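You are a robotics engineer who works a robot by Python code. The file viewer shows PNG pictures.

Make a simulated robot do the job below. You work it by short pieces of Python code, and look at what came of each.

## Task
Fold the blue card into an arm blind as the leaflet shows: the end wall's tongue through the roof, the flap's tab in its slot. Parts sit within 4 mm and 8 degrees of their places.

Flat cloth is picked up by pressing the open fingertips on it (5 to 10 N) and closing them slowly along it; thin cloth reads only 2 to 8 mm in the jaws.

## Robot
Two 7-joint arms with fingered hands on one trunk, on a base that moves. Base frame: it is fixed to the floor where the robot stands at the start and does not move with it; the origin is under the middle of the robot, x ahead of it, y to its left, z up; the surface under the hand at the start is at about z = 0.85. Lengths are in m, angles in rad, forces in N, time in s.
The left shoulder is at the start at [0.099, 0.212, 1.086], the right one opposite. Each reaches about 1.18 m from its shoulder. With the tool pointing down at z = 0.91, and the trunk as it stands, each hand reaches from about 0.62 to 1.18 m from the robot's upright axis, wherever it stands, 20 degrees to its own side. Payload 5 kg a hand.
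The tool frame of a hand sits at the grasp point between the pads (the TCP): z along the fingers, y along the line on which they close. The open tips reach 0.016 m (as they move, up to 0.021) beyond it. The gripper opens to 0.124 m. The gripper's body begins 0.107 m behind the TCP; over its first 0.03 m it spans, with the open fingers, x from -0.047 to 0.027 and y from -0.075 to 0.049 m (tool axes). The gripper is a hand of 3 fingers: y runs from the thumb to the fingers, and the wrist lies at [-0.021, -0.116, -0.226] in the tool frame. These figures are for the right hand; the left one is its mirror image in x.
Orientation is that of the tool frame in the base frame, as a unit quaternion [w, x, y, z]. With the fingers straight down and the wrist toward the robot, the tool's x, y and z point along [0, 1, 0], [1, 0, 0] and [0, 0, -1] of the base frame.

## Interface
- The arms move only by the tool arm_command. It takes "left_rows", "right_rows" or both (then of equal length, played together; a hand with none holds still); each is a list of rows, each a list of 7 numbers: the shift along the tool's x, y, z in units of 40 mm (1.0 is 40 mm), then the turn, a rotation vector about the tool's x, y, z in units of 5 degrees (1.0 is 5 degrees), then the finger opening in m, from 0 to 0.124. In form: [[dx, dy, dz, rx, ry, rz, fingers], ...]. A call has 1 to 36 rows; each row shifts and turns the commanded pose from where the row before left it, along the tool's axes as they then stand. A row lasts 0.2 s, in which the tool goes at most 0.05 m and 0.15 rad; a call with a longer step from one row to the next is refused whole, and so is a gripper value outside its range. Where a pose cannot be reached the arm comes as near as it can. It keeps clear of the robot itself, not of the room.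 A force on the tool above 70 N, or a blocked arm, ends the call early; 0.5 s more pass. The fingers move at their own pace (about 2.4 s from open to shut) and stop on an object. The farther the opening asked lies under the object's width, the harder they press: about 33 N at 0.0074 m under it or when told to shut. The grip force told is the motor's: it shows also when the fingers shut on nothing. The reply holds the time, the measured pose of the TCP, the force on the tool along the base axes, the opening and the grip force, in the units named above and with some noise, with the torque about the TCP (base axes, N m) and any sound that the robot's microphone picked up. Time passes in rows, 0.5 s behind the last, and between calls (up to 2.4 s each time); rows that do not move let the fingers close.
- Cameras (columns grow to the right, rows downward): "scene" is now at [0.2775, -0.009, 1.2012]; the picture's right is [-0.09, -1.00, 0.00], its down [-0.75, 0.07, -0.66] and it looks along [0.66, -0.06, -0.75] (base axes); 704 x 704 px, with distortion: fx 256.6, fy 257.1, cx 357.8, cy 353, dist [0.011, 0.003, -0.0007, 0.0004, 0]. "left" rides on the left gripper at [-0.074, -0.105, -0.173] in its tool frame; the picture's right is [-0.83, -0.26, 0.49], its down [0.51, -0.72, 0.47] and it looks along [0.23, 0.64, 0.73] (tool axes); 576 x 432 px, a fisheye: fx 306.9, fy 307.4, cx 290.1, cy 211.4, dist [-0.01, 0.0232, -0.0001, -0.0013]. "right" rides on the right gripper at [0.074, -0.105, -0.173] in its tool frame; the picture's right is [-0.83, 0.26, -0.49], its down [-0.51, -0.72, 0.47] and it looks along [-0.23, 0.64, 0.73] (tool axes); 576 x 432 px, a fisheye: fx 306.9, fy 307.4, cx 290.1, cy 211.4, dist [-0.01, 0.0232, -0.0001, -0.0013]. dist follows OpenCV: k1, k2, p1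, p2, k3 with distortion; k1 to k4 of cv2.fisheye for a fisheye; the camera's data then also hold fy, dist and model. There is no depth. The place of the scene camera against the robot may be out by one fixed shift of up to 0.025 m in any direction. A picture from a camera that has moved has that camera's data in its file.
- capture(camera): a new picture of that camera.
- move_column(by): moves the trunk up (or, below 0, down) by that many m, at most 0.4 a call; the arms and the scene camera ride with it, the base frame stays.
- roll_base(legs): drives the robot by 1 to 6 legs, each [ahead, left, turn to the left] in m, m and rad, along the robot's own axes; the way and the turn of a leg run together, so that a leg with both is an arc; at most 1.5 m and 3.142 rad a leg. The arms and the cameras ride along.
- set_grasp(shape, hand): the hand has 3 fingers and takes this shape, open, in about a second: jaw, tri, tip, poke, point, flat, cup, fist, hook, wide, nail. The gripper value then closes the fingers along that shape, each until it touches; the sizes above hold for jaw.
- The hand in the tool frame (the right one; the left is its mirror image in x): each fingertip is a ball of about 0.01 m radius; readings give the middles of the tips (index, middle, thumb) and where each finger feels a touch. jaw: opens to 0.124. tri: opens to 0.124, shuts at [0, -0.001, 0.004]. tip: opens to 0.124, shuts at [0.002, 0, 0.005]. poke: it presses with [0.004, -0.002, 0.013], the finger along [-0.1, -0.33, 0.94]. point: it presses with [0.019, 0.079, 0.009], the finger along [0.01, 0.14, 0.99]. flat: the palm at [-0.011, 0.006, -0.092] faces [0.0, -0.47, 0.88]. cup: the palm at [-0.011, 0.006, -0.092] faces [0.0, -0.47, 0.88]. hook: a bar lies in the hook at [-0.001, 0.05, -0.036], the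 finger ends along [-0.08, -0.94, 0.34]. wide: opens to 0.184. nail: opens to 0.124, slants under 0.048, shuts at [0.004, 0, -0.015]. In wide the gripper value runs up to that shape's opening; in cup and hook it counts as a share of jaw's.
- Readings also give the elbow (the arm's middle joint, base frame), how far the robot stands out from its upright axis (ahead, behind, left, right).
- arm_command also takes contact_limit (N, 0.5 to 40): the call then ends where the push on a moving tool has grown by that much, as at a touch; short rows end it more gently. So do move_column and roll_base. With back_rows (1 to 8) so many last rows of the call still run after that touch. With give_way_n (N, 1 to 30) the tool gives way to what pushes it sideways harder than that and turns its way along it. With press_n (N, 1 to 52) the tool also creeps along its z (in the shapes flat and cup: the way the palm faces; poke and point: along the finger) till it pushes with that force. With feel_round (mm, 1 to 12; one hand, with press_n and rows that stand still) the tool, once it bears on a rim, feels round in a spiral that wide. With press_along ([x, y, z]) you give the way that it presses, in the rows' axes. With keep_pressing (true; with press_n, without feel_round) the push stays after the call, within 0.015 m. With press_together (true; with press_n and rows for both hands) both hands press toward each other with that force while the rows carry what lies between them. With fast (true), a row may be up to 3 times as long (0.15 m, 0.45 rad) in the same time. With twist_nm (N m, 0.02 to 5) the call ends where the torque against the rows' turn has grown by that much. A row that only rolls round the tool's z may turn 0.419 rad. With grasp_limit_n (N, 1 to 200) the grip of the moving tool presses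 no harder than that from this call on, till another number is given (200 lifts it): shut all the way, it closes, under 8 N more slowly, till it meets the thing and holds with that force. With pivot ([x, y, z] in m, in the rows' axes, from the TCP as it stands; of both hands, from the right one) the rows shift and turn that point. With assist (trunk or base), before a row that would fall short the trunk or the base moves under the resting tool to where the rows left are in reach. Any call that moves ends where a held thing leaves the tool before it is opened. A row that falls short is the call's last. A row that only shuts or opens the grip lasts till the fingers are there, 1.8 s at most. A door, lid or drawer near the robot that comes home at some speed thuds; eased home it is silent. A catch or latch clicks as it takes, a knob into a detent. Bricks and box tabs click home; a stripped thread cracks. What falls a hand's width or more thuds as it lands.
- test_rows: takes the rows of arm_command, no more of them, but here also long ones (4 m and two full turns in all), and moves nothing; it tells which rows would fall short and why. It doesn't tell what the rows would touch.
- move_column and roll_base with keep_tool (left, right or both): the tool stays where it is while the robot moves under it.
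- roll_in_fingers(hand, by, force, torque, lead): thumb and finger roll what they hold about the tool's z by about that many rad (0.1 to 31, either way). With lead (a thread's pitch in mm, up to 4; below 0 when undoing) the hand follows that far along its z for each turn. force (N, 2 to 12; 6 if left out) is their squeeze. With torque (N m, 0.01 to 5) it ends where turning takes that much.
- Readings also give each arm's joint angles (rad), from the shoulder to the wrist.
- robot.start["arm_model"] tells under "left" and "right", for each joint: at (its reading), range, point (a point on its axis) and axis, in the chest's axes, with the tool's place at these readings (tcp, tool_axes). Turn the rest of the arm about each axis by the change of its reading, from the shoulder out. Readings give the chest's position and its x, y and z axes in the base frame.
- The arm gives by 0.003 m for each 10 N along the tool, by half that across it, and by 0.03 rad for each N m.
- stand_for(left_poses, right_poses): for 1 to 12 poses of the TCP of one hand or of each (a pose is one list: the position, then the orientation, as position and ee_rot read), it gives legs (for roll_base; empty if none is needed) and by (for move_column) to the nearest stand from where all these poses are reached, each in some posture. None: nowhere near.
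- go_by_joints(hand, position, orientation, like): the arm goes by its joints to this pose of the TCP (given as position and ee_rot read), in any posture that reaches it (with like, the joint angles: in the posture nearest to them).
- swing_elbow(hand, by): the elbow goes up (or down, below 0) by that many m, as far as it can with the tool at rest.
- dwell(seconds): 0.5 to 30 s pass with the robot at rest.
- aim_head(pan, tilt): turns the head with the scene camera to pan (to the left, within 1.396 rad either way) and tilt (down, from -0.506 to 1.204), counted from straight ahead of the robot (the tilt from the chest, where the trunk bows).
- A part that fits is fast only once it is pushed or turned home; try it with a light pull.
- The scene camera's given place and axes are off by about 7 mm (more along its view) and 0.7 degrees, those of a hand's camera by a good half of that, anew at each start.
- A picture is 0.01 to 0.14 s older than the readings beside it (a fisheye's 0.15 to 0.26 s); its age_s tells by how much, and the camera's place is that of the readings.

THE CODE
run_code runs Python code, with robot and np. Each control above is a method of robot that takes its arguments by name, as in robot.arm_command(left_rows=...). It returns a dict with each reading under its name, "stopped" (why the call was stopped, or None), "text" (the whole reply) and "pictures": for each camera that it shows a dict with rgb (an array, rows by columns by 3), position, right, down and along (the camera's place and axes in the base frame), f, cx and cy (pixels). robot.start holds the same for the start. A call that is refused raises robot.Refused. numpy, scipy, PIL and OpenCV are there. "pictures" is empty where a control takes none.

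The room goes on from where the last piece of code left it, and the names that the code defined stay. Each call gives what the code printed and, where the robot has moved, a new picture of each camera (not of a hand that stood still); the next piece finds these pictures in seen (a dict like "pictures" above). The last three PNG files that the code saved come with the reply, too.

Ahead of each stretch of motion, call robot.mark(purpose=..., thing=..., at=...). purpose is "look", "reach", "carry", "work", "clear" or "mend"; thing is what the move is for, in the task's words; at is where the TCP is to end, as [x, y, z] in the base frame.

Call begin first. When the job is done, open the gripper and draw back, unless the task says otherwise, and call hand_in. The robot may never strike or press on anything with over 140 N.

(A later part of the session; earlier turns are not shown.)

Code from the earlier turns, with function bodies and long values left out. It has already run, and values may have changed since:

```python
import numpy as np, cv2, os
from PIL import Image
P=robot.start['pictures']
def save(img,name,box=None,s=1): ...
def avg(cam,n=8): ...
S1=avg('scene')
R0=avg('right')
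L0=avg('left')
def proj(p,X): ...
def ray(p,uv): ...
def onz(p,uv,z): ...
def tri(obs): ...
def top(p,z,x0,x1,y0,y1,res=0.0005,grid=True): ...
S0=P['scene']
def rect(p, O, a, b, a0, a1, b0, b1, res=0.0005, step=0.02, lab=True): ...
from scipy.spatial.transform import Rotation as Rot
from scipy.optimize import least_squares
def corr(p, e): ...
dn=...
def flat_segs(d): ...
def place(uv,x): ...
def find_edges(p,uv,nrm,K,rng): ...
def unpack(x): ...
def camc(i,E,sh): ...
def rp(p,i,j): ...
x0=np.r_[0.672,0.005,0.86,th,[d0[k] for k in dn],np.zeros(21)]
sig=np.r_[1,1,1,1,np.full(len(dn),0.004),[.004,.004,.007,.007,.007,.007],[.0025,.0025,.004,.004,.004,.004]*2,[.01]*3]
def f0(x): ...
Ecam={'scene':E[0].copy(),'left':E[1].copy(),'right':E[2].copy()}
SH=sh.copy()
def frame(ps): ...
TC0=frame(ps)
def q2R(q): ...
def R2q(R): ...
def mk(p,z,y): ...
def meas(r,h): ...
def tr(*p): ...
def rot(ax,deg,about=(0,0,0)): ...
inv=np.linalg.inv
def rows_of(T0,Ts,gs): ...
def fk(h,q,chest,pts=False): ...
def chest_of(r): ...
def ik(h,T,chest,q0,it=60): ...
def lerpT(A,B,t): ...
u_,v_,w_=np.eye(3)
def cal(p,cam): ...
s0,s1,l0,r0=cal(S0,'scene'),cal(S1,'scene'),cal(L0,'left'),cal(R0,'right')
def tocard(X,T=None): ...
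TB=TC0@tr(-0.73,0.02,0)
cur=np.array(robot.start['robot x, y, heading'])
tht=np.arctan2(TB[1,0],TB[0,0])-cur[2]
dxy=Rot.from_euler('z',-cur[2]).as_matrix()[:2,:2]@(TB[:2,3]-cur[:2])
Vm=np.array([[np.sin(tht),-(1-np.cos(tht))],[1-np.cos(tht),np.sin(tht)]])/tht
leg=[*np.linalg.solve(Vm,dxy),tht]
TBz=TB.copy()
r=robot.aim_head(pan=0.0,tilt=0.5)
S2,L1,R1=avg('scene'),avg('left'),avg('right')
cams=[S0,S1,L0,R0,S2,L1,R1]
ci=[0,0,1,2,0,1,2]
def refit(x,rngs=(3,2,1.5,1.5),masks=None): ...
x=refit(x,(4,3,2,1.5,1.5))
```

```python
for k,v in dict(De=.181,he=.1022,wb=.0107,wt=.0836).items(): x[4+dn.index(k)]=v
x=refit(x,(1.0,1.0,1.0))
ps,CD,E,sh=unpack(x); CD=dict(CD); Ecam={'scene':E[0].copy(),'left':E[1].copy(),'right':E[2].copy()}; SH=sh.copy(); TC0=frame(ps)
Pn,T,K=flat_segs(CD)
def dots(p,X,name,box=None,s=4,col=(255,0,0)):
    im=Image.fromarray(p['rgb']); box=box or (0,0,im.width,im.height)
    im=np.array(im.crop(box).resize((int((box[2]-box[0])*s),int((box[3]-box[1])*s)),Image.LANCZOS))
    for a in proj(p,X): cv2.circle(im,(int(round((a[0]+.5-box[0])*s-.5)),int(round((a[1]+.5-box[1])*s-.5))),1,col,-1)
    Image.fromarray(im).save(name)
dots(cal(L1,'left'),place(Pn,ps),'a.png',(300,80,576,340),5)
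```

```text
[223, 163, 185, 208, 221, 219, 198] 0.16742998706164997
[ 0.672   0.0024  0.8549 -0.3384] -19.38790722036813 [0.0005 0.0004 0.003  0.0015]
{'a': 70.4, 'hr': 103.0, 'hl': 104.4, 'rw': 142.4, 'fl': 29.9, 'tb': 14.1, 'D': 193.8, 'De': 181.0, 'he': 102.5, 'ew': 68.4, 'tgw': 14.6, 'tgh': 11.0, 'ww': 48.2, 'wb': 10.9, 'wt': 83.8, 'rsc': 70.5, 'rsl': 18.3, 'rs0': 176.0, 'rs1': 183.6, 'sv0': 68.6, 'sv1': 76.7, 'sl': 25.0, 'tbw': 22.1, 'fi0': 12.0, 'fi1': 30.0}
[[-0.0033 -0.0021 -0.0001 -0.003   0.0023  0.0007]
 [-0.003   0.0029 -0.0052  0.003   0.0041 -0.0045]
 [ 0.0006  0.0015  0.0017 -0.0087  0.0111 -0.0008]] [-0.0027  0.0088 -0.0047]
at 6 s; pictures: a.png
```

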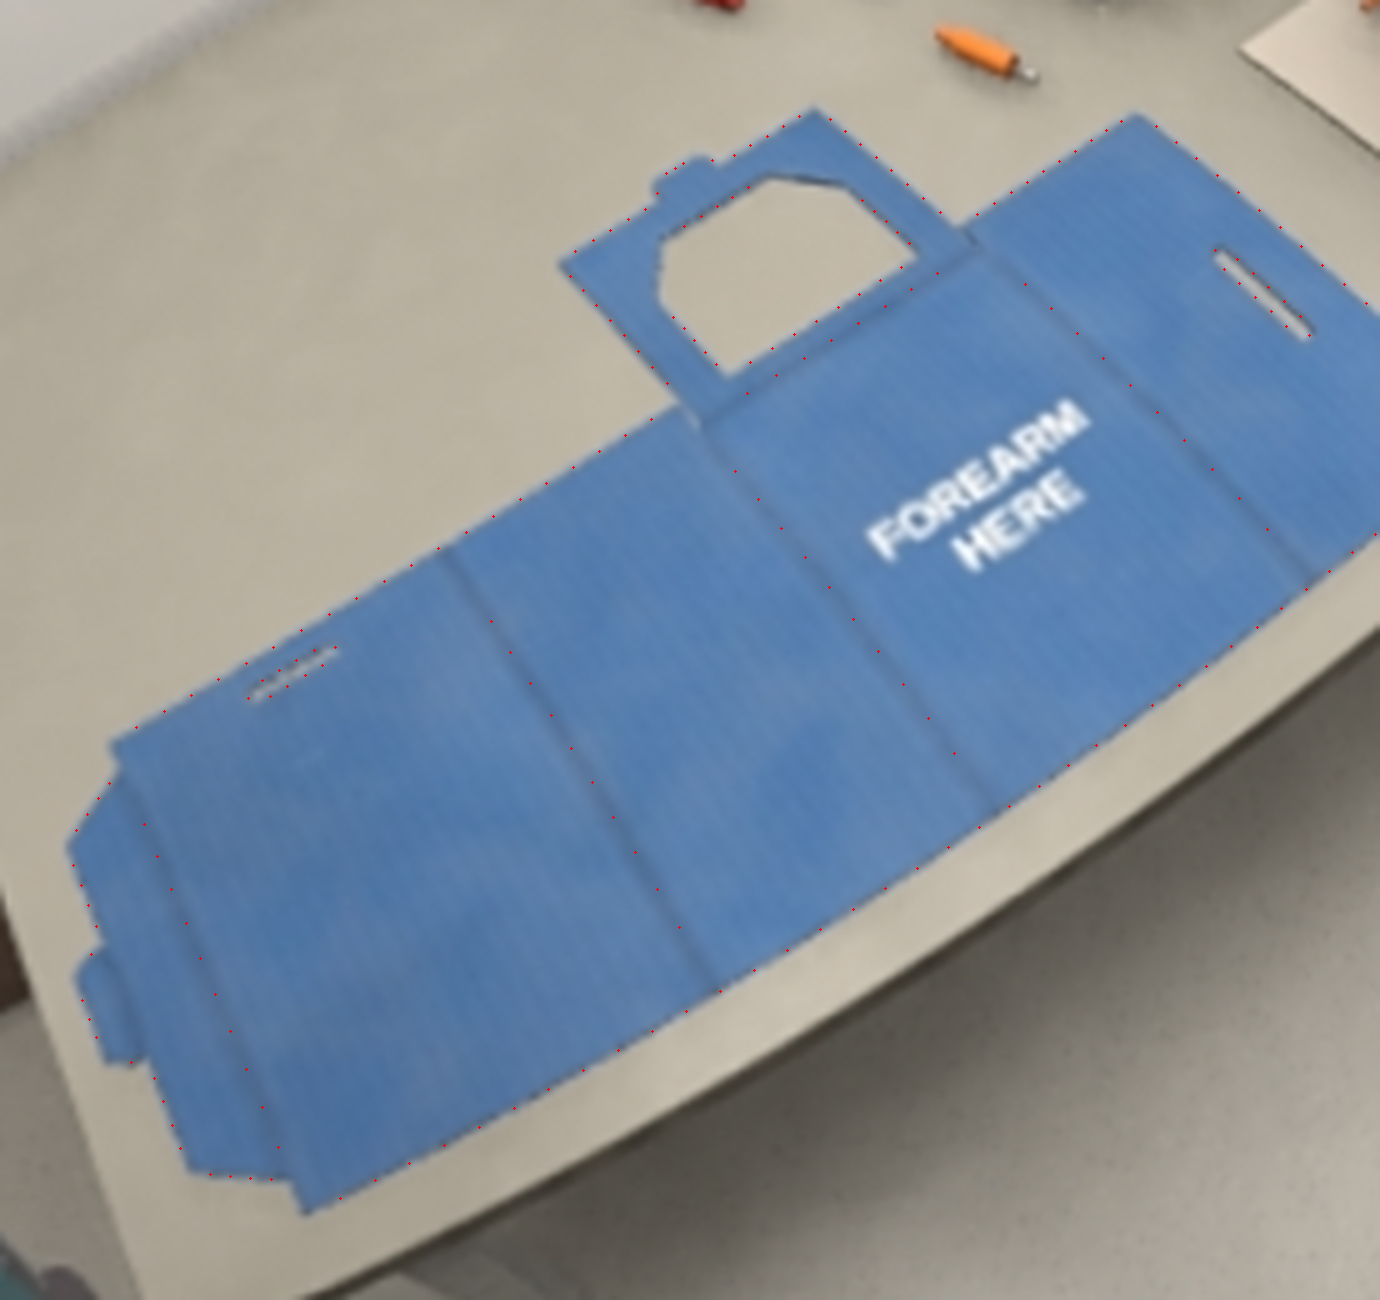

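```python
from scipy.interpolate import CubicSpline
from scipy.spatial.transform import RotationSpline
ST={'r':r}; TC=TC0.copy()
def now(h): return meas(ST['r'],h)
def dist(A,B): return np.linalg.norm(A[:3,3]-B[:3,3]),np.linalg.norm(Rot.from_matrix(A[:3,:3].T@B[:3,:3]).as_rotvec())
def path(Ts,n=None,vl=0.04,va=0.12,ease=True):
    c=[0]
    for A,B in zip(Ts,Ts[1:]): a,b=dist(A,B); c.append(c[-1]+max(a/vl,b/va,1e-3))
    c=np.array(c); n=n or max(2,int(np.ceil(c[-1]*(1.25 if ease else 1))))
    t=np.arange(1,n+1)/n
    if ease: t=t-0.6*np.sin(2*np.pi*t)/(2*np.pi)*np.where(True,1,1)*0.55
    t=t*c[-1]
    if len(Ts)==2: return [lerpT(Ts[0],Ts[1],a/c[-1]) for a in t]
    from scipy.interpolate import PchipInterpolator
    p=PchipInterpolator(c,[T[:3,3] for T in Ts])(t); R=RotationSpline(c,Rot.from_matrix([T[:3,:3] for T in Ts]))(t).as_matrix()
    out=[]
    for a,b in zip(p,R): T=np.eye(4);T[:3,:3]=b;T[:3,3]=a;out.append(T)
    return out
def incard(h): return inv(TC)@now(h)
def rep(r,hs=('left','right')):
    print('t',r['time_s'],'stopped:',r['stopped'])
    for h in hs:
        T=inv(TC)@meas(r,h)
        print(h,'p',(T[:3,3]*1000).round(1),'z',T[:3,2].round(3),'y',T[:3,1].round(3),'F',(TC[:3,:3].T@r[h+'_force']).round(1),'M',(TC[:3,:3].T@r[h+'_wrist_torque']).round(2),'gap',r[h+'_finger_gap'],'grip',r[h+'_gripper_force'])
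        print('   tips',[((T@np.r_[t,1])[:3]*1000).round(1).tolist() for t in r[h+'_fingertips']],'q',r[h+'_joint angles'])
    base=set(robot.start.keys())
    ex={k:v for k,v in r.items() if k not in base}
    if ex: print(ex)
def run(L=None,R=None,gl=None,gr=None,test=False,**kw):
    a={}
    if L is not None: a['left_rows']=rows_of(now('left'),[TC@T for T in L],gl)
    if R is not None: a['right_rows']=rows_of(now('right'),[TC@T for T in R],gr)
    if test:
        print(robot.test_rows(**a)['text'].split('\n')[0::2]); return
    r=robot.arm_command(**a,**kw); ST['r']=r; rep(r,[h for h,x in (('left',L),('right',R)) if x is not None]); return r
def mark(purpose,thing,T): robot.mark(purpose=purpose,thing=thing,at=[round(float(a),4) for a in (TC@T)[:3,3]])
def ori(pitch,yaw,p=(0,0,0)):
    # from fingers down, y ahead: pitch lifts the fingers toward ahead, yaw to the left
    return tr(*p)@rot(w_,yaw)@rot(v_,-pitch)@mk((0,0,0),-w_,u_)
print(incard('left')[:3,3],incard('right')[:3,3])
Lh=ori(30,-25,(0.05,0.03,0.05)); Rh=ori(0,0,(0.279,-0.004,0.05))
Lp=path([incard('left'),Lh],16); Rp=path([incard('right'),ori(0,0,(0.02,-0.10,0.19)),Rh],16)
run(Lp,Rp,0.0,0.04,test=True)
mark('reach','end wall of the blue card',Rh)
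ST['r']=robot.set_grasp(shape='nail',hand='right')
r=run(Lp,Rp,0.0,0.04)
print(r['text'])
```

```text
[-0.0246  0.2944  0.2823] [-0.1128 -0.3011  0.2426]
['every row is in reach', 'right fingertips at the last pose, as now bent (base frame): [[1.004, -0.112, 0.902], [0.996, -0.136, 0.901], [0.866, -0.073, 0.903]]']
t 11.4 stopped: None
left p [50.7 28.6 49.5] z [ 0.452 -0.212 -0.867] y [ 0.784 -0.369  0.499] F [ 0.1 -0.3  0.1] M [-0.02 -0.02  0.01] gap 0.0 grip 0.6
   tips [[54.0, 18.0, 48.4], [64.5, 39.2, 48.1], [43.0, 32.4, 39.9]] q [1.559, 0.691, -0.904, 2.133, 0.456, -1.112, 0.785]
right p [282.3  -5.4  50.6] z [-0.002  0.001 -1.   ] y [ 1.     0.003 -0.002] F [ 0.4 -0.5 -0.5] M [-0.02 -0.02  0.  ] gap 0.0407 grip 0.0
   tips [[312.5, -1.1, 66.0], [278.5, -18.4, 106.1], [250.4, -2.5, 66.2]] q [2.084, 0.298, -1.234, 1.124, -2.26, 1.325, -2.354]
{"left joints allow a turn about the tool's z of": [4.014, -1.222], "right joints allow a turn about the tool's z of": [1.222, -0.524]}
time_s: 11.4
left_position: [0.7294, 0.0126, 0.9044]
left_ee_rot: [0.238, 0.891, 0.373, 0.1]
left_force: [0.0, -0.3, 0.1]
left_wrist_torque: [-0.02, -0.01, 0.01]
left_finger_gap: 0.0
left_gripper_force: 0.6
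left_shape: jaw
left_fingertips: [[-0.0082, 0.0059, 0.0047], [0.0154, 0.0062, 0.0052], [0.0001, -0.0122, 0.0041]]
left_joint angles: [1.559, 0.691, -0.904, 2.133, 0.456, -1.112, 0.785]
left_elbow: [0.5498, 0.5842, 0.8683]
right_position: [0.9365, -0.0964, 0.9055]
right_ee_rot: [-0.001, 0.815, 0.579, 0.0]
right_force: [0.2, -0.6, -0.5]
right_wrist_torque: [-0.02, -0.01, 0.0]
right_finger_gap: 0.0407
right_gripper_force: 0.0
right_shape: nail
right_fingertips: [[0.0043, 0.0302, -0.0154], [-0.0129, -0.0039, -0.0555], [0.003, -0.0319, -0.0155]]
right_joint angles: [2.084, 0.298, -1.234, 1.124, -2.26, 1.325, -2.354]
right_elbow: [0.415, -0.2322, 1.0441]
left joints allow a turn about the tool's z of: [4.014, -1.222]
right joints allow a turn about the tool's z of: [1.222, -0.524]
trunk travel left (down, up): [-0.275, 0.288]
robot x, y, heading: [-0.0139, 0.2551, -0.335]
stands out: [1.093, 0.297, 0.587, 0.414]
chest position: [0.0654, 0.2294, 1.0965]
chest axes: [[0.7615, -0.2673, -0.5905], [0.3312, 0.9436, 0.0], [0.5571, -0.1956, 0.8071]]
head pan, tilt: [0.0, 0.497]
at 11 s; pictures: scene, right, left
```

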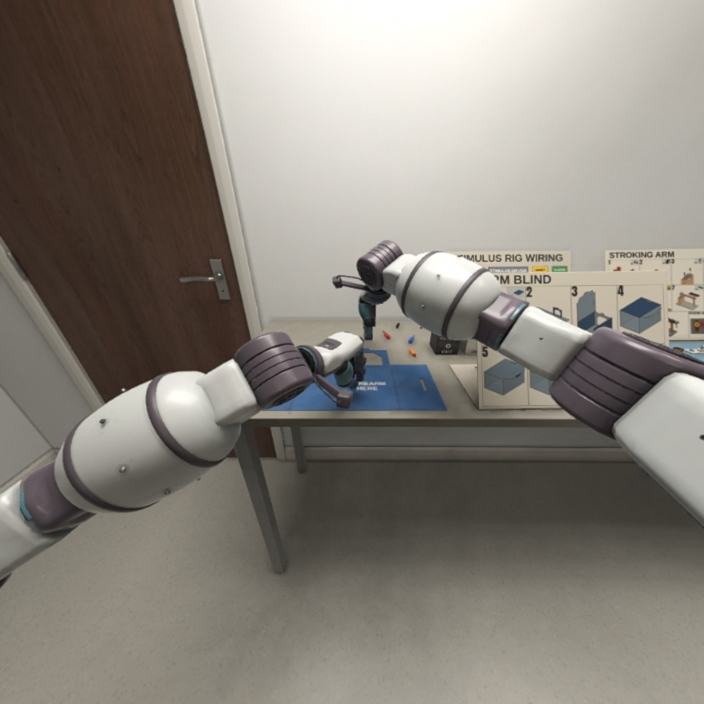

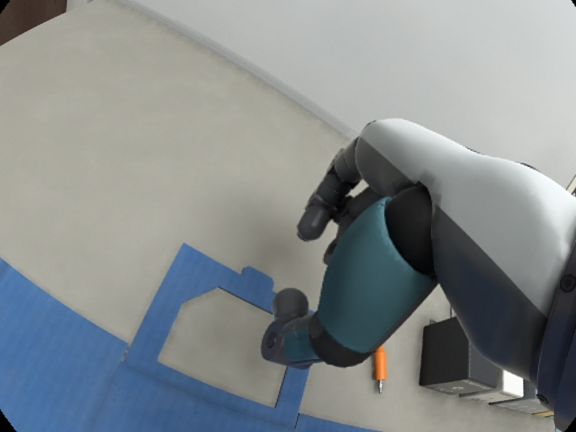

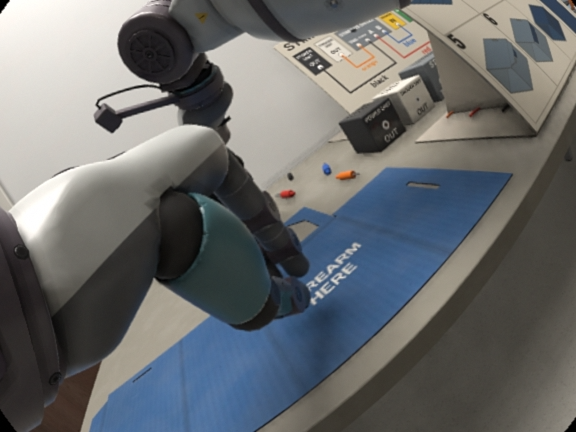

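```python
S3,L2,R2=avg('scene'),avg('left'),avg('right')
T=now('right'); tips=np.array([(T@np.r_[t,1])[:3] for t in ST['r']['right_fingertips']])
dots(cal(R2,'right'),np.r_[tips,place(Pn,ps)],'a.png',(200,130,400,400),5)
T=now('left'); tips=np.array([(T@np.r_[t,1])[:3] for t in ST['r']['left_fingertips']])
dots(cal(L2,'left'),np.r_[tips,place(Pn,ps)],'b.png',(230,140,540,380),4.5)
save(S3['rgb'],'c.png',(280,230,480,420),6)
```

```text
at 11 s; pictures: a.png, b.png, c.png
```

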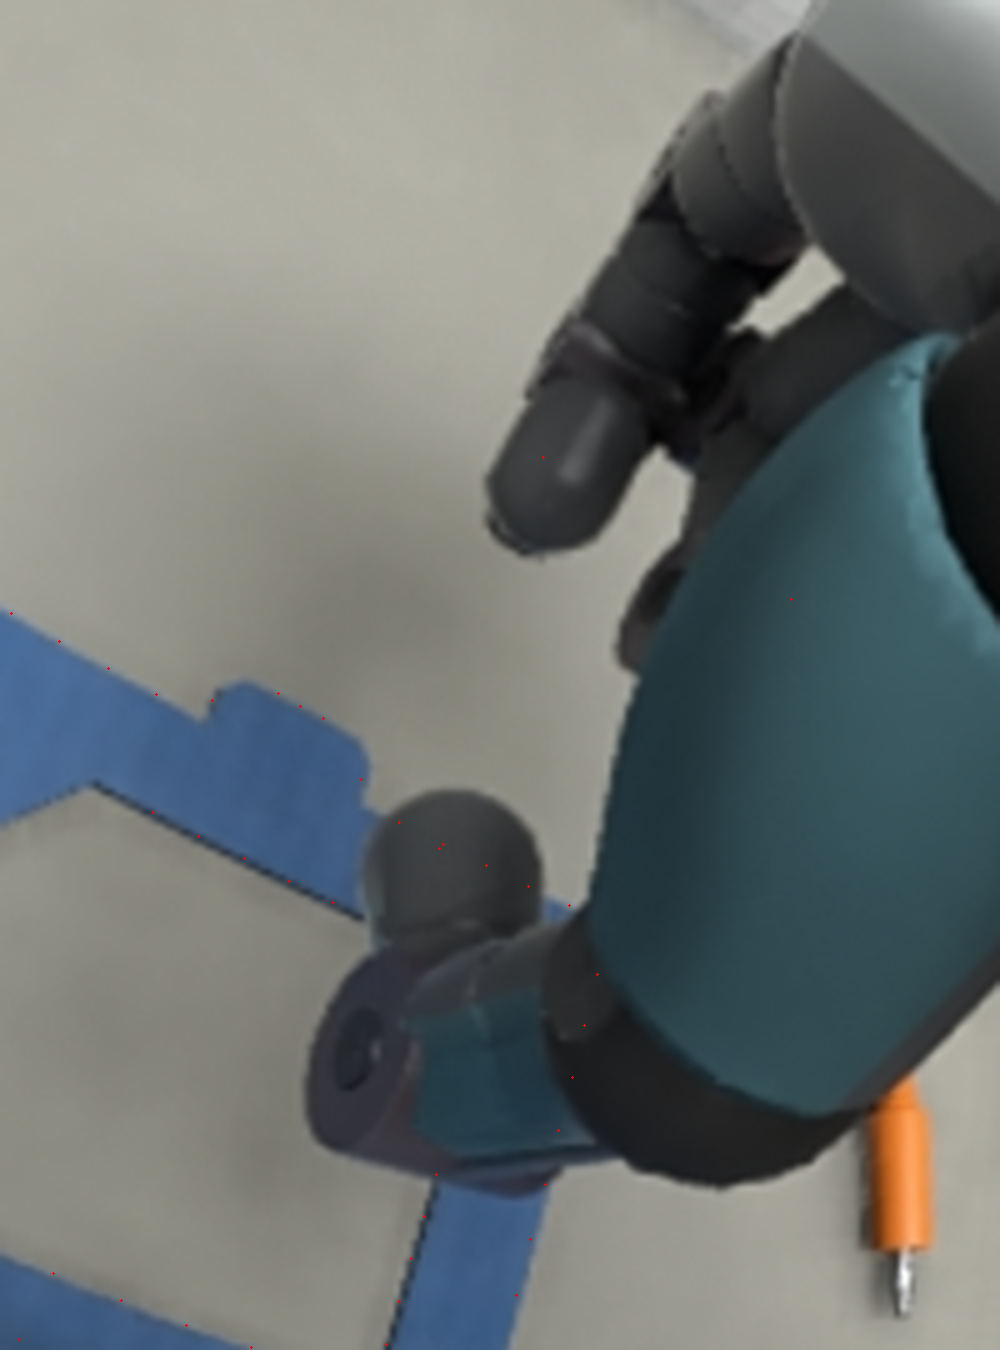

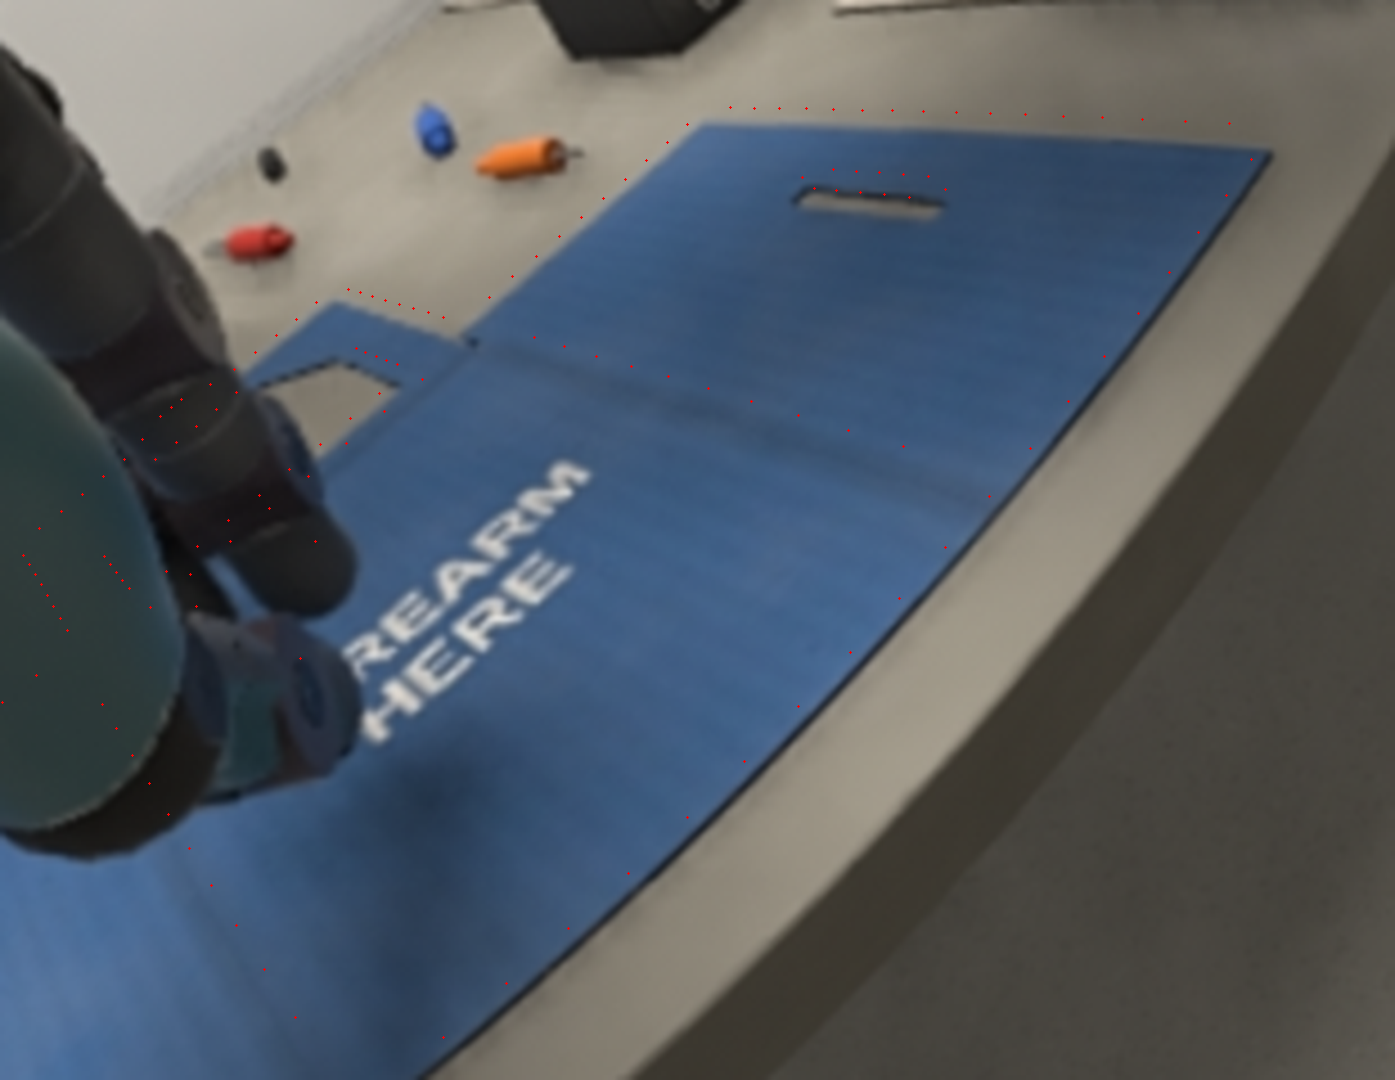

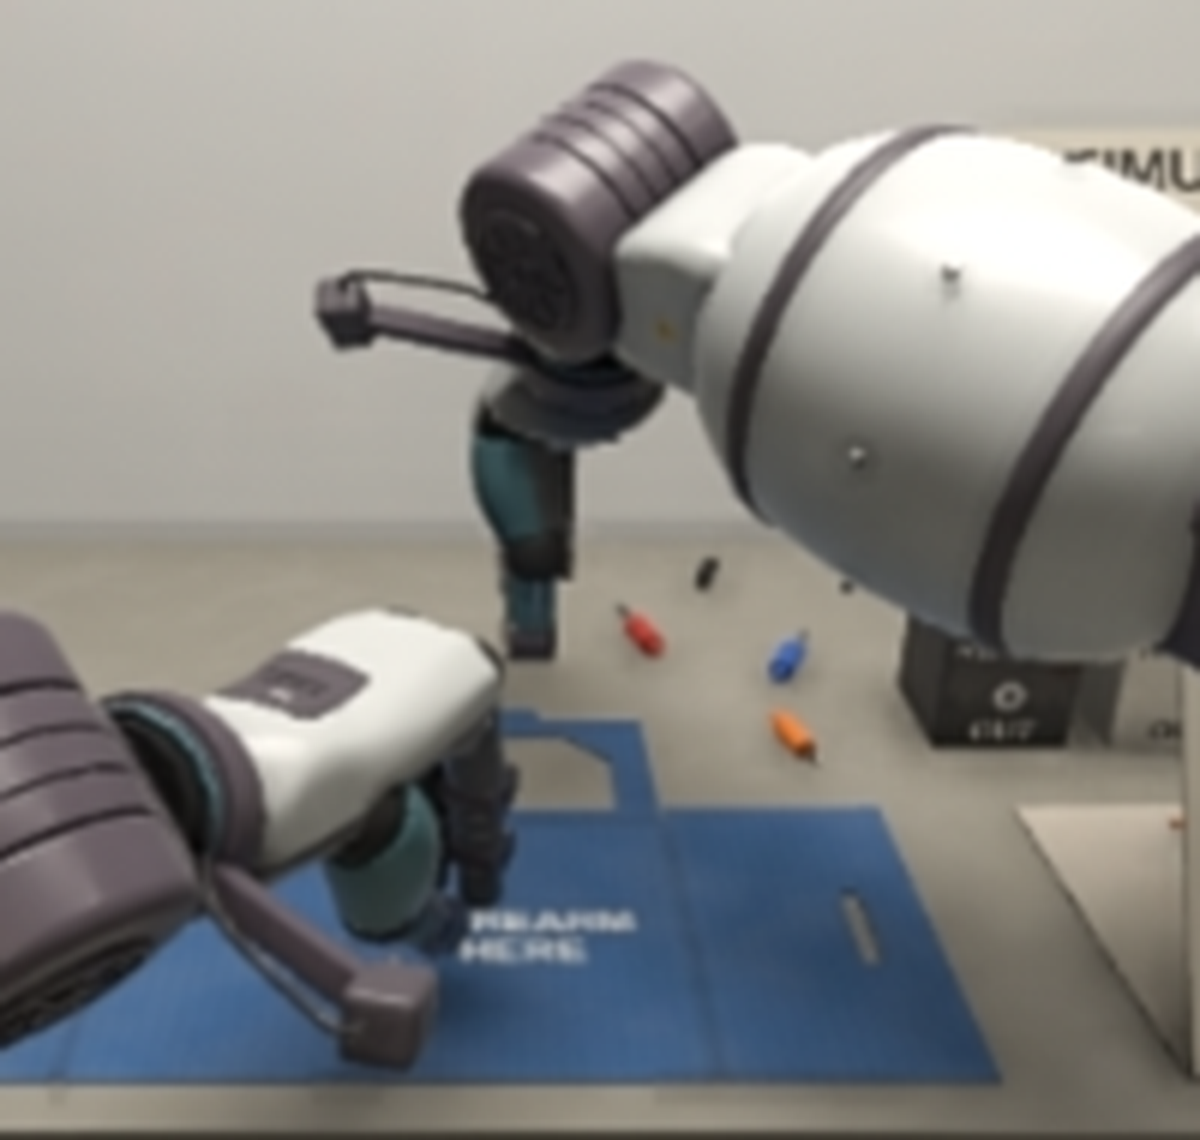

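```python
cams+= [L2,R2]; ci+=[1,2]
def px(box,s,a,b): return np.array([box[0]+(a+.5)/s-.5,box[1]+(b+.5)/s-.5])
g=CD; vr=-g['a']-g['hr']; et=g['De']+g['he']
bl=(230,140);br=(200,130)
ob2=[(7,(0,vr),px(bl,4.5,1270,151)),(7,(g['D'],vr),px(bl,4.5,703,124)),(7,(et,-g['ew']),px(bl,4.5,335,301)),(8,(et,g['ew']),np.array([184,242.5]))]
xs=x.copy()
ps,d,E,sh=unpack(x); Pn,T,K=flat_segs(d); obs=[]
for i in range(7):
    q=camc(i,E,sh); uv=proj(q,place(Pn,ps)); t=proj(q,place(Pn+T*1e-3,ps))-uv; t/=np.linalg.norm(t,axis=1,keepdims=True); n=np.stack([-t[:,1],t[:,0]],1)
    s=find_edges(cams[i],uv,n,K,1.0); ok=~np.isnan(s); obs.append((ok,(uv+n*s[:,None])[ok],n[ok]))
def f2(x):
    ps,d,E,sh=unpack(x); X=place(flat_segs(d)[0],ps)
    return np.r_[np.concatenate([((proj(camc(i,E,sh),X[ok])-m)*n).sum(1) for i,(ok,m,n) in enumerate(obs)])/0.5,np.concatenate([proj(camc(i,E,sh),place(np.array([k]),ps))[0]-uv for i,k,uv in ob2])/0.2,(x-x0)/sig]
x=least_squares(f2,x,x_scale=np.minimum(sig,.01)).x
x=refit(x,(1.5,1.2,1.0))
ps,CD,E,sh=unpack(x); CD=dict(CD); Ecam={'scene':E[0].copy(),'left':E[1].copy(),'right':E[2].copy()}; SH=sh.copy(); TC0=frame(ps); TC=TC0.copy()
Pn,T,K=flat_segs(CD)
dots(cal(L2,'left'),place(Pn,ps),'b.png',(230,140,540,380),4.5)
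rep(ST['r'])
```

```text
[223, 163, 186, 208, 221, 219, 198, 130, 68] 0.21189277361410283
[ 0.6738  0.0021  0.8471 -0.3373] -19.32389352959343 [0.0003 0.0003 0.0007 0.0006]
{'a': 70.1, 'hr': 102.7, 'hl': 104.1, 'rw': 142.5, 'fl': 30.0, 'tb': 14.1, 'D': 193.6, 'De': 180.3, 'he': 102.6, 'ew': 68.0, 'tgw': 14.7, 'tgh': 10.9, 'ww': 47.7, 'wb': 11.4, 'wt': 83.9, 'rsc': 70.7, 'rsl': 18.4, 'rs0': 175.9, 'rs1': 183.5, 'sv0': 68.5, 'sv1': 76.4, 'sl': 25.0, 'tbw': 22.1, 'fi0': 11.8, 'fi1': 29.9}
[[-0.0041 -0.0017 -0.0007 -0.003   0.0024  0.0001]
 [ 0.0037  0.0026 -0.0002 -0.0015 -0.0018 -0.003 ]
 [-0.0047  0.0044  0.0094 -0.0066  0.0129 -0.001 ]] [ 0.0005  0.0078 -0.0133]
t 11.4 stopped: None
left p [48.9 28.3 57.3] z [ 0.452 -0.212 -0.867] y [ 0.784 -0.37   0.499] F [ 0.1 -0.3  0.1] M [-0.02 -0.02  0.01] gap 0.0 grip 0.6
   tips [[52.2, 17.7, 56.1], [62.7, 38.9, 55.9], [41.3, 32.1, 47.6]] q [1.559, 0.691, -0.904, 2.133, 0.456, -1.112, 0.785]
right p [280.4  -6.   58.4] z [-0.002  0.001 -1.   ] y [ 1.     0.002 -0.002] F [ 0.4 -0.5 -0.5] M [-0.02 -0.02  0.  ] gap 0.0407 grip 0.0
   tips [[310.7, -1.7, 73.7], [276.7, -19.0, 113.9], [248.6, -3.1, 73.9]] q [2.084, 0.298, -1.234, 1.124, -2.26, 1.325, -2.354]
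{"left joints allow a turn about the tool's z of": [4.014, -1.222], "right joints allow a turn about the tool's z of": [1.222, -0.524]}
at 11 s; pictures: b.png
```

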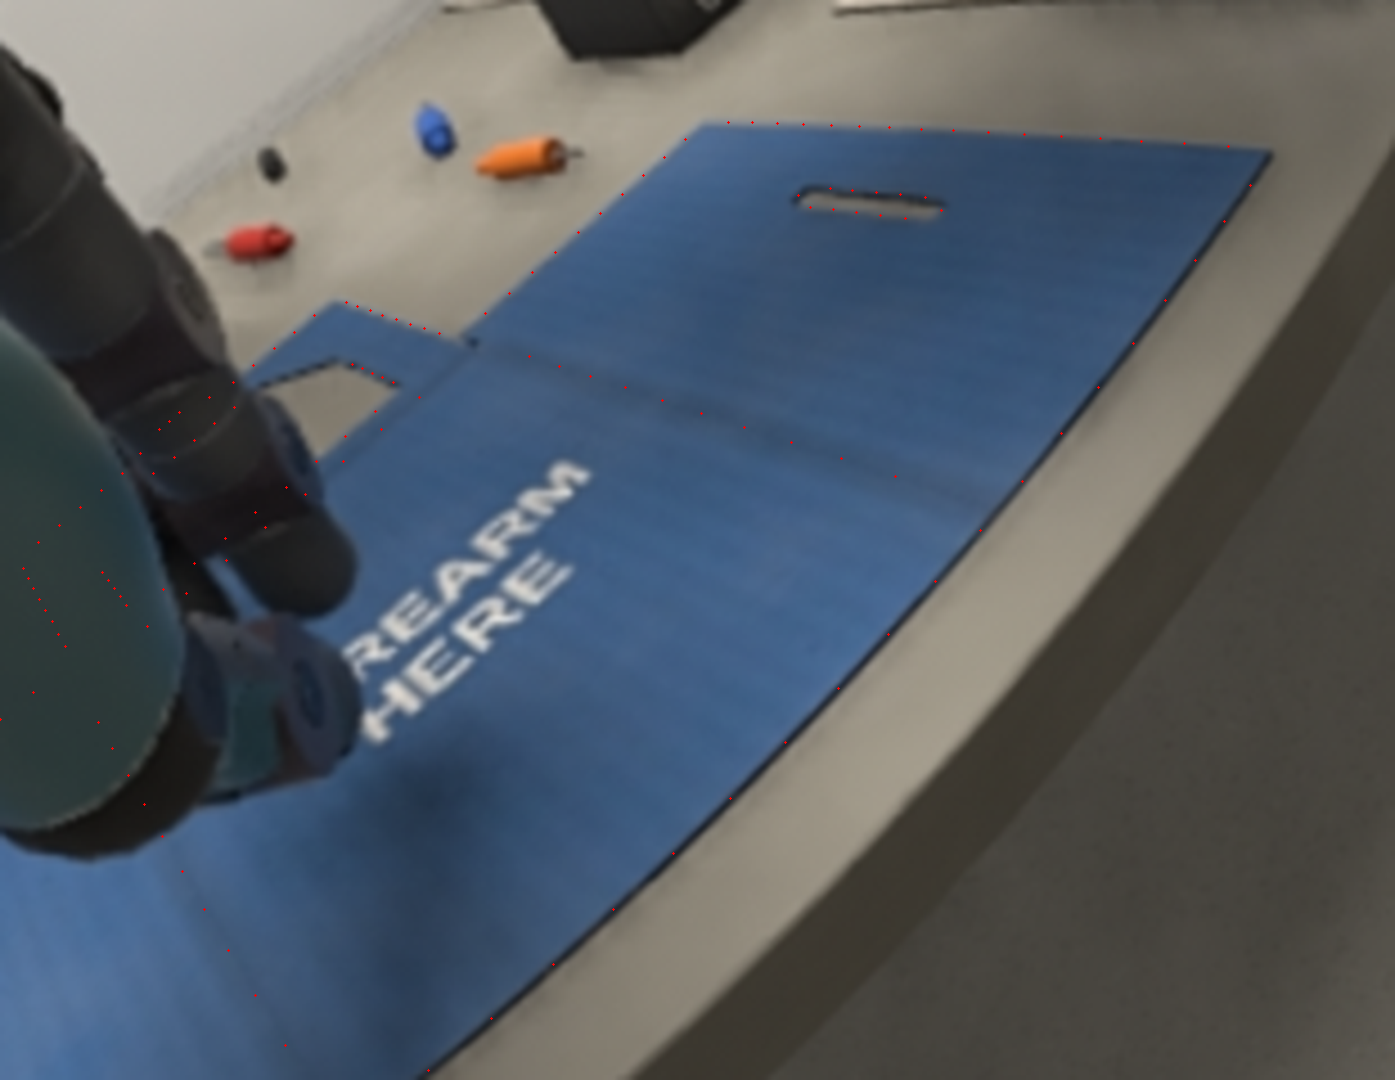

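```python
T=now('right')
im=rect(R2,T[:3,3]+0.004*T[:3,0],-T[:3,2],-T[:3,1],-0.02,0.11,-0.08,0.08,res=0.00015,step=0.01)
Image.fromarray(np.clip(im.astype(float)*1.5,0,255).astype(np.uint8)).save('a.png')
```

```text
at 11 s; pictures: a.png
```

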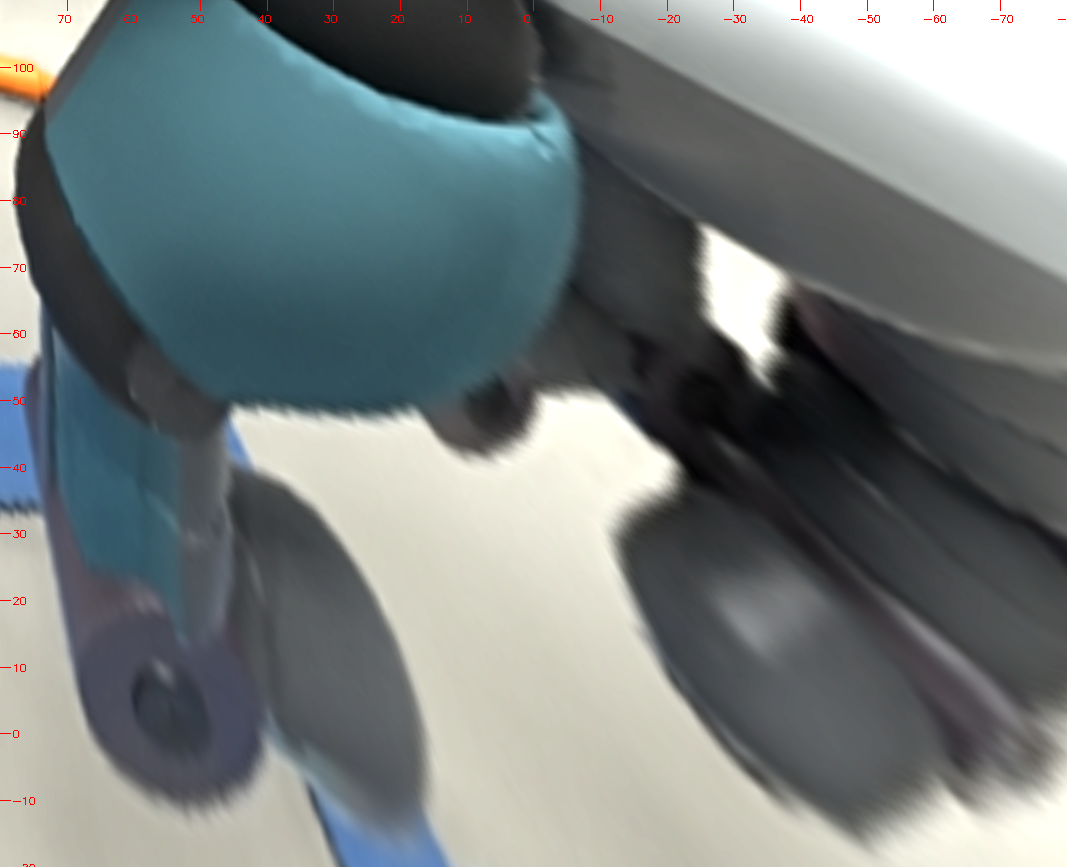

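```python
Lh=ori(30,-25,(0.049,0.028,0.028)); Rh=ori(0,0,(0.280,-0.004,0.012))
mark('reach','floor panel of the blue card',Lh)
r=run(path([incard('left'),Lh],5),path([incard('right'),Rh],5),0.0,0.04)
def toolvec(h,vec): return [float(a) for a in incard(h)[:3,:3].T@np.array(vec,float)]
mark('work','hold the floor panel of the blue card',ori(30,-25,(0.049,0.028,0.019)))
r=robot.arm_command(left_rows=[[0,0,0,0,0,0,0.0]]*7,press_n=6,press_along=toolvec('left',-w_),keep_pressing=True); ST['r']=r; rep(r); print(r['text'][:600])
```

```text
t 13.5 stopped: None
left p [48.2 29.3 29.4] z [ 0.452 -0.208 -0.868] y [ 0.789 -0.361  0.497] F [ 0.3  0.2 -0.4] M [-0.03 -0.    0.  ] gap 0.0 grip 33.2
   tips [[49.8, 17.3, 27.1], [56.9, 40.6, 28.1], [45.7, 30.2, 25.8]] q [1.515, 0.693, -0.92, 2.128, 0.401, -1.084, 0.803]
right p [277.7  -6.4  12. ] z [-0.002  0.001 -1.   ] y [ 1.     0.002 -0.002] F [-0.3  0.1  0.2] M [-0.01 -0.   -0.02] gap 0.0407 grip 0.1
   tips [[307.9, -2.1, 27.3], [273.9, -19.4, 67.5], [245.8, -3.5, 27.5]] q [2.037, 0.307, -1.257, 1.138, -2.288, 1.279, -2.328]
{"left joints allow a turn about the tool's z of": [4.014, -1.222], "right joints allow a turn about the tool's z of": [1.396, -0.524]}
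t 15.1 stopped: None
left p [48.5 29.  21.3] z [ 0.456 -0.211 -0.865] y [ 0.786 -0.36   0.503] F [0.8 0.6 6.4] M [-0.07 -0.01  0.  ] gap 0.0 grip 33.0
   tips [[51.1, 16.9, 19.5], [57.2, 40.3, 20.0], [46.1, 29.9, 17.7]] q [1.497, 0.693, -0.92, 2.126, 0.384, -1.07, 0.803]
right p [277.3  -6.4  12.3] z [-0.002  0.001 -1.   ] y [ 1.     0.002 -0.002] F [-0.6 -0.3 -0.3] M [-0.02 -0.01 -0.01] gap 0.0407 grip 0.1
   tips [[307.5, -2.0, 27.6], [273.5, -19.3, 67.8], [245.4, -3.5, 27.8]] q [2.037, 0.307, -1.257, 1.138, -2.288, 1.279, -2.328]
{'left_mean force': [0.13, 0.16, 2.62], 'left_still pressing with': 6, 'right_mean force': [0.26, -0.01, -0.31], "left joints allow a turn about the tool's z of": [4.014, -1.92]}
time_s: 15.1
left_position: [0.7292, 0.0134, 0.8684]
left_ee_rot: [0.24, 0.889, 0.378, 0.101]
left_force: [1.0, 0.3, 6.4]
left_mean force: [0.13, 0.16, 2.62]
left_still pressing with: 6
left_wrist_torque: [-0.07, 0.01, 0.0]
left_finger_gap: 0.0
left_gripper_force: 33.0
left_shape: jaw
left_fingertips: [[-0.0099, 0.0055, 0.0053], [0.0139, 0.0022, 0.0027], [-0.0002, -0.004, 0.0018]]
left_joint angles: [1.497, 0.693, -0.92, 2.126, 0.384, -1.07, 0.803]
left_elbow: [0.5327, 0.5917, 0.8529]
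right_position: [0.9334, -0.0957, 0.8594]
right_ee_rot: [-0.001, 0.815, 0.579, 0.0]
right_force: [-0.7, -0.1,
at 15 s; pictures: scene, right, left
```

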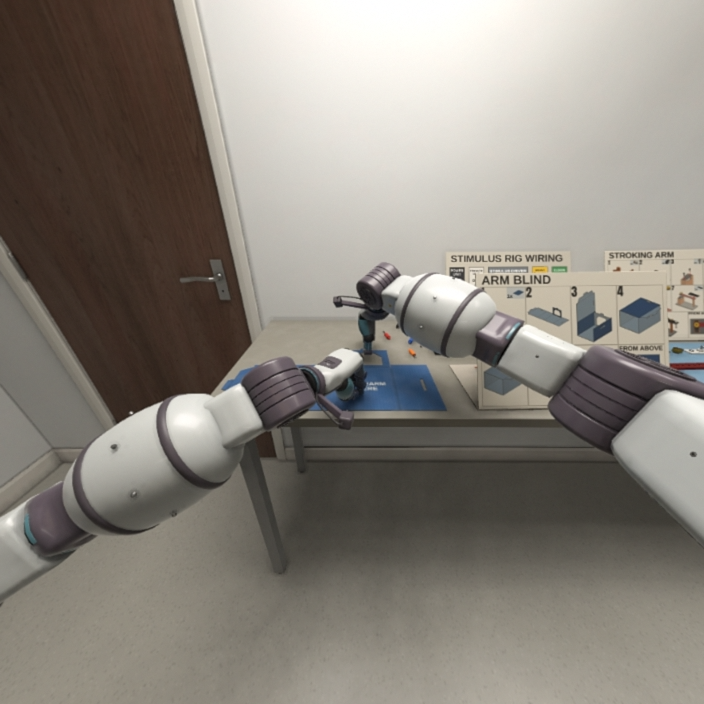

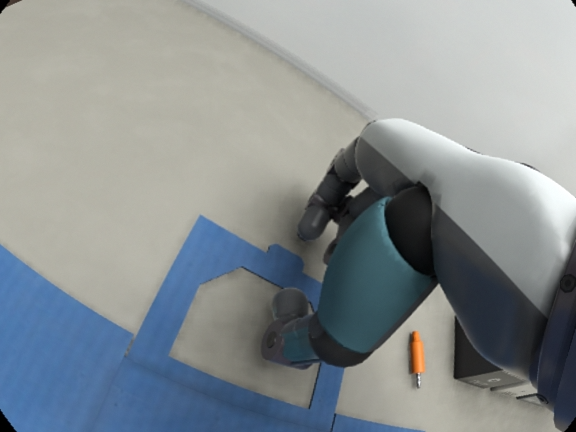

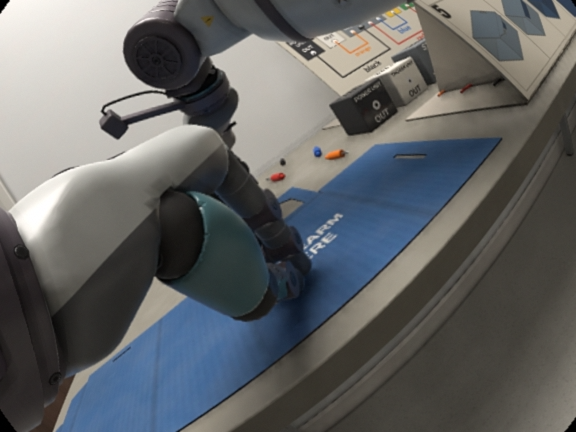

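```python
def avg(cam,n=6):
    acc=None;ps_=[]
    for i in range(n):
        p=robot.capture(camera=cam)['pictures'][cam]; ps_.append(p)
        acc=p['rgb'].astype(np.float32) if acc is None else acc+p['rgb']
    p=dict(p); p['rgb']=np.clip(acc/n+0.5,0,255).astype(np.uint8); p['f32']=acc/n
    p['sd']=np.std([q['position'] for q in ps_],0)
    for k in ('position','right','down','along'): p[k]=np.mean([q[k] for q in ps_],0)
    return p
L3,R3=avg('left'),avg('right'); print(L3['sd'],R3['sd'])
CAMT={'right':mk((0.074,-0.105,-0.173),(-0.23,0.64,0.73),(-0.51,-0.72,0.47)),'left':mk((-0.074,-0.105,-0.173),(0.23,0.64,0.73),(0.51,-0.72,0.47))}
def camT(p): return mk(p['position'],p['along'],p['down'])
for h,p0 in (('right',R0),('left',L0)):
    print(h,inv(meas(robot.start,h))@camT(P[h]))
print('R2 cam in card',tocard(R2['position']),'R3',tocard(R3['position']), (inv(now('right'))@camT(R3))[:3,3])
cams+=[L3,R3]; ci+=[1,2]
def refit2(x,dv=None,rngs=(2.5,1.5,1.0),zprior=None):
    nv=len(cams); dv=np.zeros((nv,6)) if dv is None else np.r_[dv,np.zeros((nv-len(dv),6))]
    sv=np.tile([.0004,.0004,.0004,.001,.001,.001],nv); y=np.r_[x,dv.ravel()]; nx=len(x)
    for rng in rngs:
        ps,d,E,sh=unpack(y[:nx]); dv=y[nx:].reshape(-1,6); Pn,T,K=flat_segs(d); obs=[]
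        for i in range(nv):
            q=corr(camc(i,E,sh),dv[i]); uv=proj(q,place(Pn,ps)); t=proj(q,place(Pn+T*1e-3,ps))-uv; t/=np.linalg.norm(t,axis=1,keepdims=True); n=np.stack([-t[:,1],t[:,0]],1)
            s=find_edges(cams[i],uv,n,K,rng if i>=7 else 1.0); ok=~np.isnan(s); obs.append((ok,(uv+n*s[:,None])[ok],n[ok]))
        def f1(y):
            ps,d,E,sh=unpack(y[:nx]); dv=y[nx:].reshape(-1,6); X=place(flat_segs(d)[0],ps)
            return np.r_[np.concatenate([((proj(corr(camc(i,E,sh),dv[i]),X[ok])-m)*n).sum(1) for i,(ok,m,n) in enumerate(obs)])/0.6,(y[:nx]-x0)/sig,y[nx:]/sv,[(ps[2]-zprior[0])/zprior[1]] if zprior else []]
        sol=least_squares(f1,y,x_scale=np.r_[np.minimum(sig,.01),sv],loss='soft_l1',max_nfev=12); y=sol.x
    print([int(o[0].sum()) for o in obs],sol.cost)
    ps,d,E,sh=unpack(y[:nx]); cov=np.linalg.inv(sol.jac.T@sol.jac)
    print(ps,np.degrees(ps[3]),np.sqrt(np.diag(cov))[:4]); print({k:round(float(v)*1000,1) for k,v in d.items()}); print(E,sh); print((y[nx:].reshape(-1,6)*1000).round(1))
    return y[:nx],y[nx:].reshape(-1,6)
x,dv=refit2(x)
```

```text
[0. 0. 0.] [0. 0. 0.]
right [[-0.8295 -0.5091 -0.2297  0.0751]
 [ 0.2642 -0.72    0.6418 -0.1064]
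 [-0.4921  0.4716  0.7317 -0.1743]
 [ 0.      0.      0.      1.    ]]
left [[-0.8299  0.5069  0.2331 -0.075 ]
 [-0.2606 -0.7217  0.6412 -0.1039]
 [ 0.4933  0.4714  0.7311 -0.1732]
 [ 0.      0.      0.      1.    ]]
R2 cam in card [0.1731 0.0679 0.2313] R3 [0.1709 0.0684 0.1855] [ 0.0752 -0.1065 -0.1729]
[223, 163, 185, 208, 221, 219, 198, 129, 70, 133, 65] 75.35413602376465
[ 0.6754  0.      0.8511 -0.339 ] -19.421485988301697 [0.0009 0.0012 0.0015 0.0011]
{'a': 70.1, 'hr': 102.8, 'hl': 104.1, 'rw': 142.1, 'fl': 29.9, 'tb': 14.1, 'D': 193.4, 'De': 180.0, 'he': 102.8, 'ew': 68.2, 'tgw': 14.8, 'tgh': 10.9, 'ww': 47.8, 'wb': 11.5, 'wt': 84.2, 'rsc': 70.3, 'rsl': 18.2, 'rs0': 175.5, 'rs1': 183.2, 'sv0': 68.5, 'sv1': 76.4, 'sl': 25.0, 'tbw': 22.1, 'fi0': 12.0, 'fi1': 30.0}
[[-0.0021 -0.0004  0.0008 -0.0025  0.0027  0.001 ]
 [-0.0001 -0.0003  0.0004  0.0011  0.0052 -0.0034]
 [-0.0001  0.001   0.0075 -0.0095  0.0114 -0.0007]] [ 0.0024  0.0077 -0.0081]
[[-0.1 -0.   0.   0.1 -0.2 -0. ]
 [-0.1 -0.1 -0.  -0.2 -0.2  0.1]
 [ 0.4  0.1  0.2 -0.   0.6  0.7]
 [ 0.3  0.2  0.2 -0.8  0.9 -0.2]
 [ 0.1  0.1 -0.   0.1  0.4 -0.1]
 [-0.3  0.1 -0.1 -0.  -1.  -0.2]
 [-0.1 -0.1 -0.   0.1 -0.1  0.6]
 [-0.1 -0.4 -0.1  0.6 -0.1 -0.2]
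 [-0.1  0.   0.2  0.2 -0.3 -0.1]
 [-0.   0.  -0.  -0.5  0.7 -0.4]
 [-0.  -0.1 -0.4  0.1 -0.  -0.3]]
at 15 s; pictures: none, as the robot has not moved
```

```python
x,dv=refit2(x,dv,(1.0,),zprior=(0.8515,0.0007))
ps,CD,E,sh=unpack(x); CD=dict(CD); Ecam={'scene':E[0].copy(),'left':E[1].copy(),'right':E[2].copy()}; SH=sh.copy(); TC0=frame(ps); TC=TC0.copy()
Pn,T,K=flat_segs(CD)
print(incard('right')[:3,3])
Rh=ori(0,0,(0.2795,-0.004,0.002))
mark('reach','end wall of the blue card',Rh)
Rp=path([incard('right'),Rh],2,ease=False); Rp+=[Rh]*7
r=run(None,Rp,None,0.04,press_n=3)
print(r['right_fingertips'])
R4=avg('right',4); save(R4['rgb'],'a.png',(220,180,380,380),6)
```

```text
[223, 163, 185, 208, 221, 219, 198, 129, 69, 133, 65] 74.06053329920799
[ 0.6755  0.0001  0.8514 -0.339 ] -19.422661877815326 [0.0008 0.001  0.0006 0.0011]
{'a': 70.1, 'hr': 102.8, 'hl': 104.1, 'rw': 142.1, 'fl': 29.9, 'tb': 14.1, 'D': 193.4, 'De': 180.0, 'he': 102.7, 'ew': 68.2, 'tgw': 14.8, 'tgh': 11.0, 'ww': 47.8, 'wb': 11.5, 'wt': 84.2, 'rsc': 70.4, 'rsl': 18.2, 'rs0': 175.5, 'rs1': 183.1, 'sv0': 68.5, 'sv1': 76.4, 'sl': 25.0, 'tbw': 22.0, 'fi0': 12.0, 'fi1': 30.0}
[[-0.0021 -0.0005  0.0007 -0.0025  0.0027  0.001 ]
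 [-0.0004 -0.0005  0.0003  0.0011  0.0053 -0.0034]
 [ 0.      0.0008  0.0073 -0.0094  0.0114 -0.0007]] [ 0.0025  0.0077 -0.0078]
[[-0.1 -0.   0.1  0.1 -0.2 -0. ]
 [-0.1 -0.1 -0.  -0.2 -0.2  0.1]
 [ 0.4  0.1  0.2 -0.   0.6  0.7]
 [ 0.2  0.2  0.1 -0.8  1.  -0.2]
 [ 0.1  0.1 -0.   0.1  0.5 -0. ]
 [-0.3  0.2 -0.1 -0.1 -0.9 -0.2]
 [-0.1 -0.1 -0.   0.1 -0.1  0.6]
 [-0.1 -0.4 -0.1  0.7 -0.2 -0.2]
 [-0.1  0.   0.3  0.2 -0.3 -0.1]
 [-0.   0.   0.  -0.4  0.6 -0.4]
 [-0.  -0.1 -0.4  0.1 -0.1 -0.3]]
[ 0.2751 -0.0046  0.008 ]
t 17.1 stopped: None
right p [280.3  -3.6  -6. ] z [ 0.004  0.002 -1.   ] y [ 1.    -0.004  0.004] F [0.6 1.  3. ] M [ 0.03 -0.08 -0.04] gap 0.0412 grip 0.1
   tips [[310.4, 0.5, 9.5], [276.1, -16.6, 49.4], [248.3, -0.6, 9.3]] q [2.025, 0.298, -1.265, 1.119, -2.3, 1.258, -2.318]
{'left_mean force': [-0.75, 1.08, 5.77], 'left_still pressing with': 6, 'right_mean force': [0.28, -0.1, 0.52], 'right_touch': [[0.0094, 0.0254, -0.0055], None, None], "right joints allow a turn about the tool's z of": [1.222, -0.524]}
[[0.0043, 0.0302, -0.0154], [-0.0129, -0.0039, -0.0555], [0.003, -0.0319, -0.0155]]
at 17 s; pictures: scene, right, a.png
```

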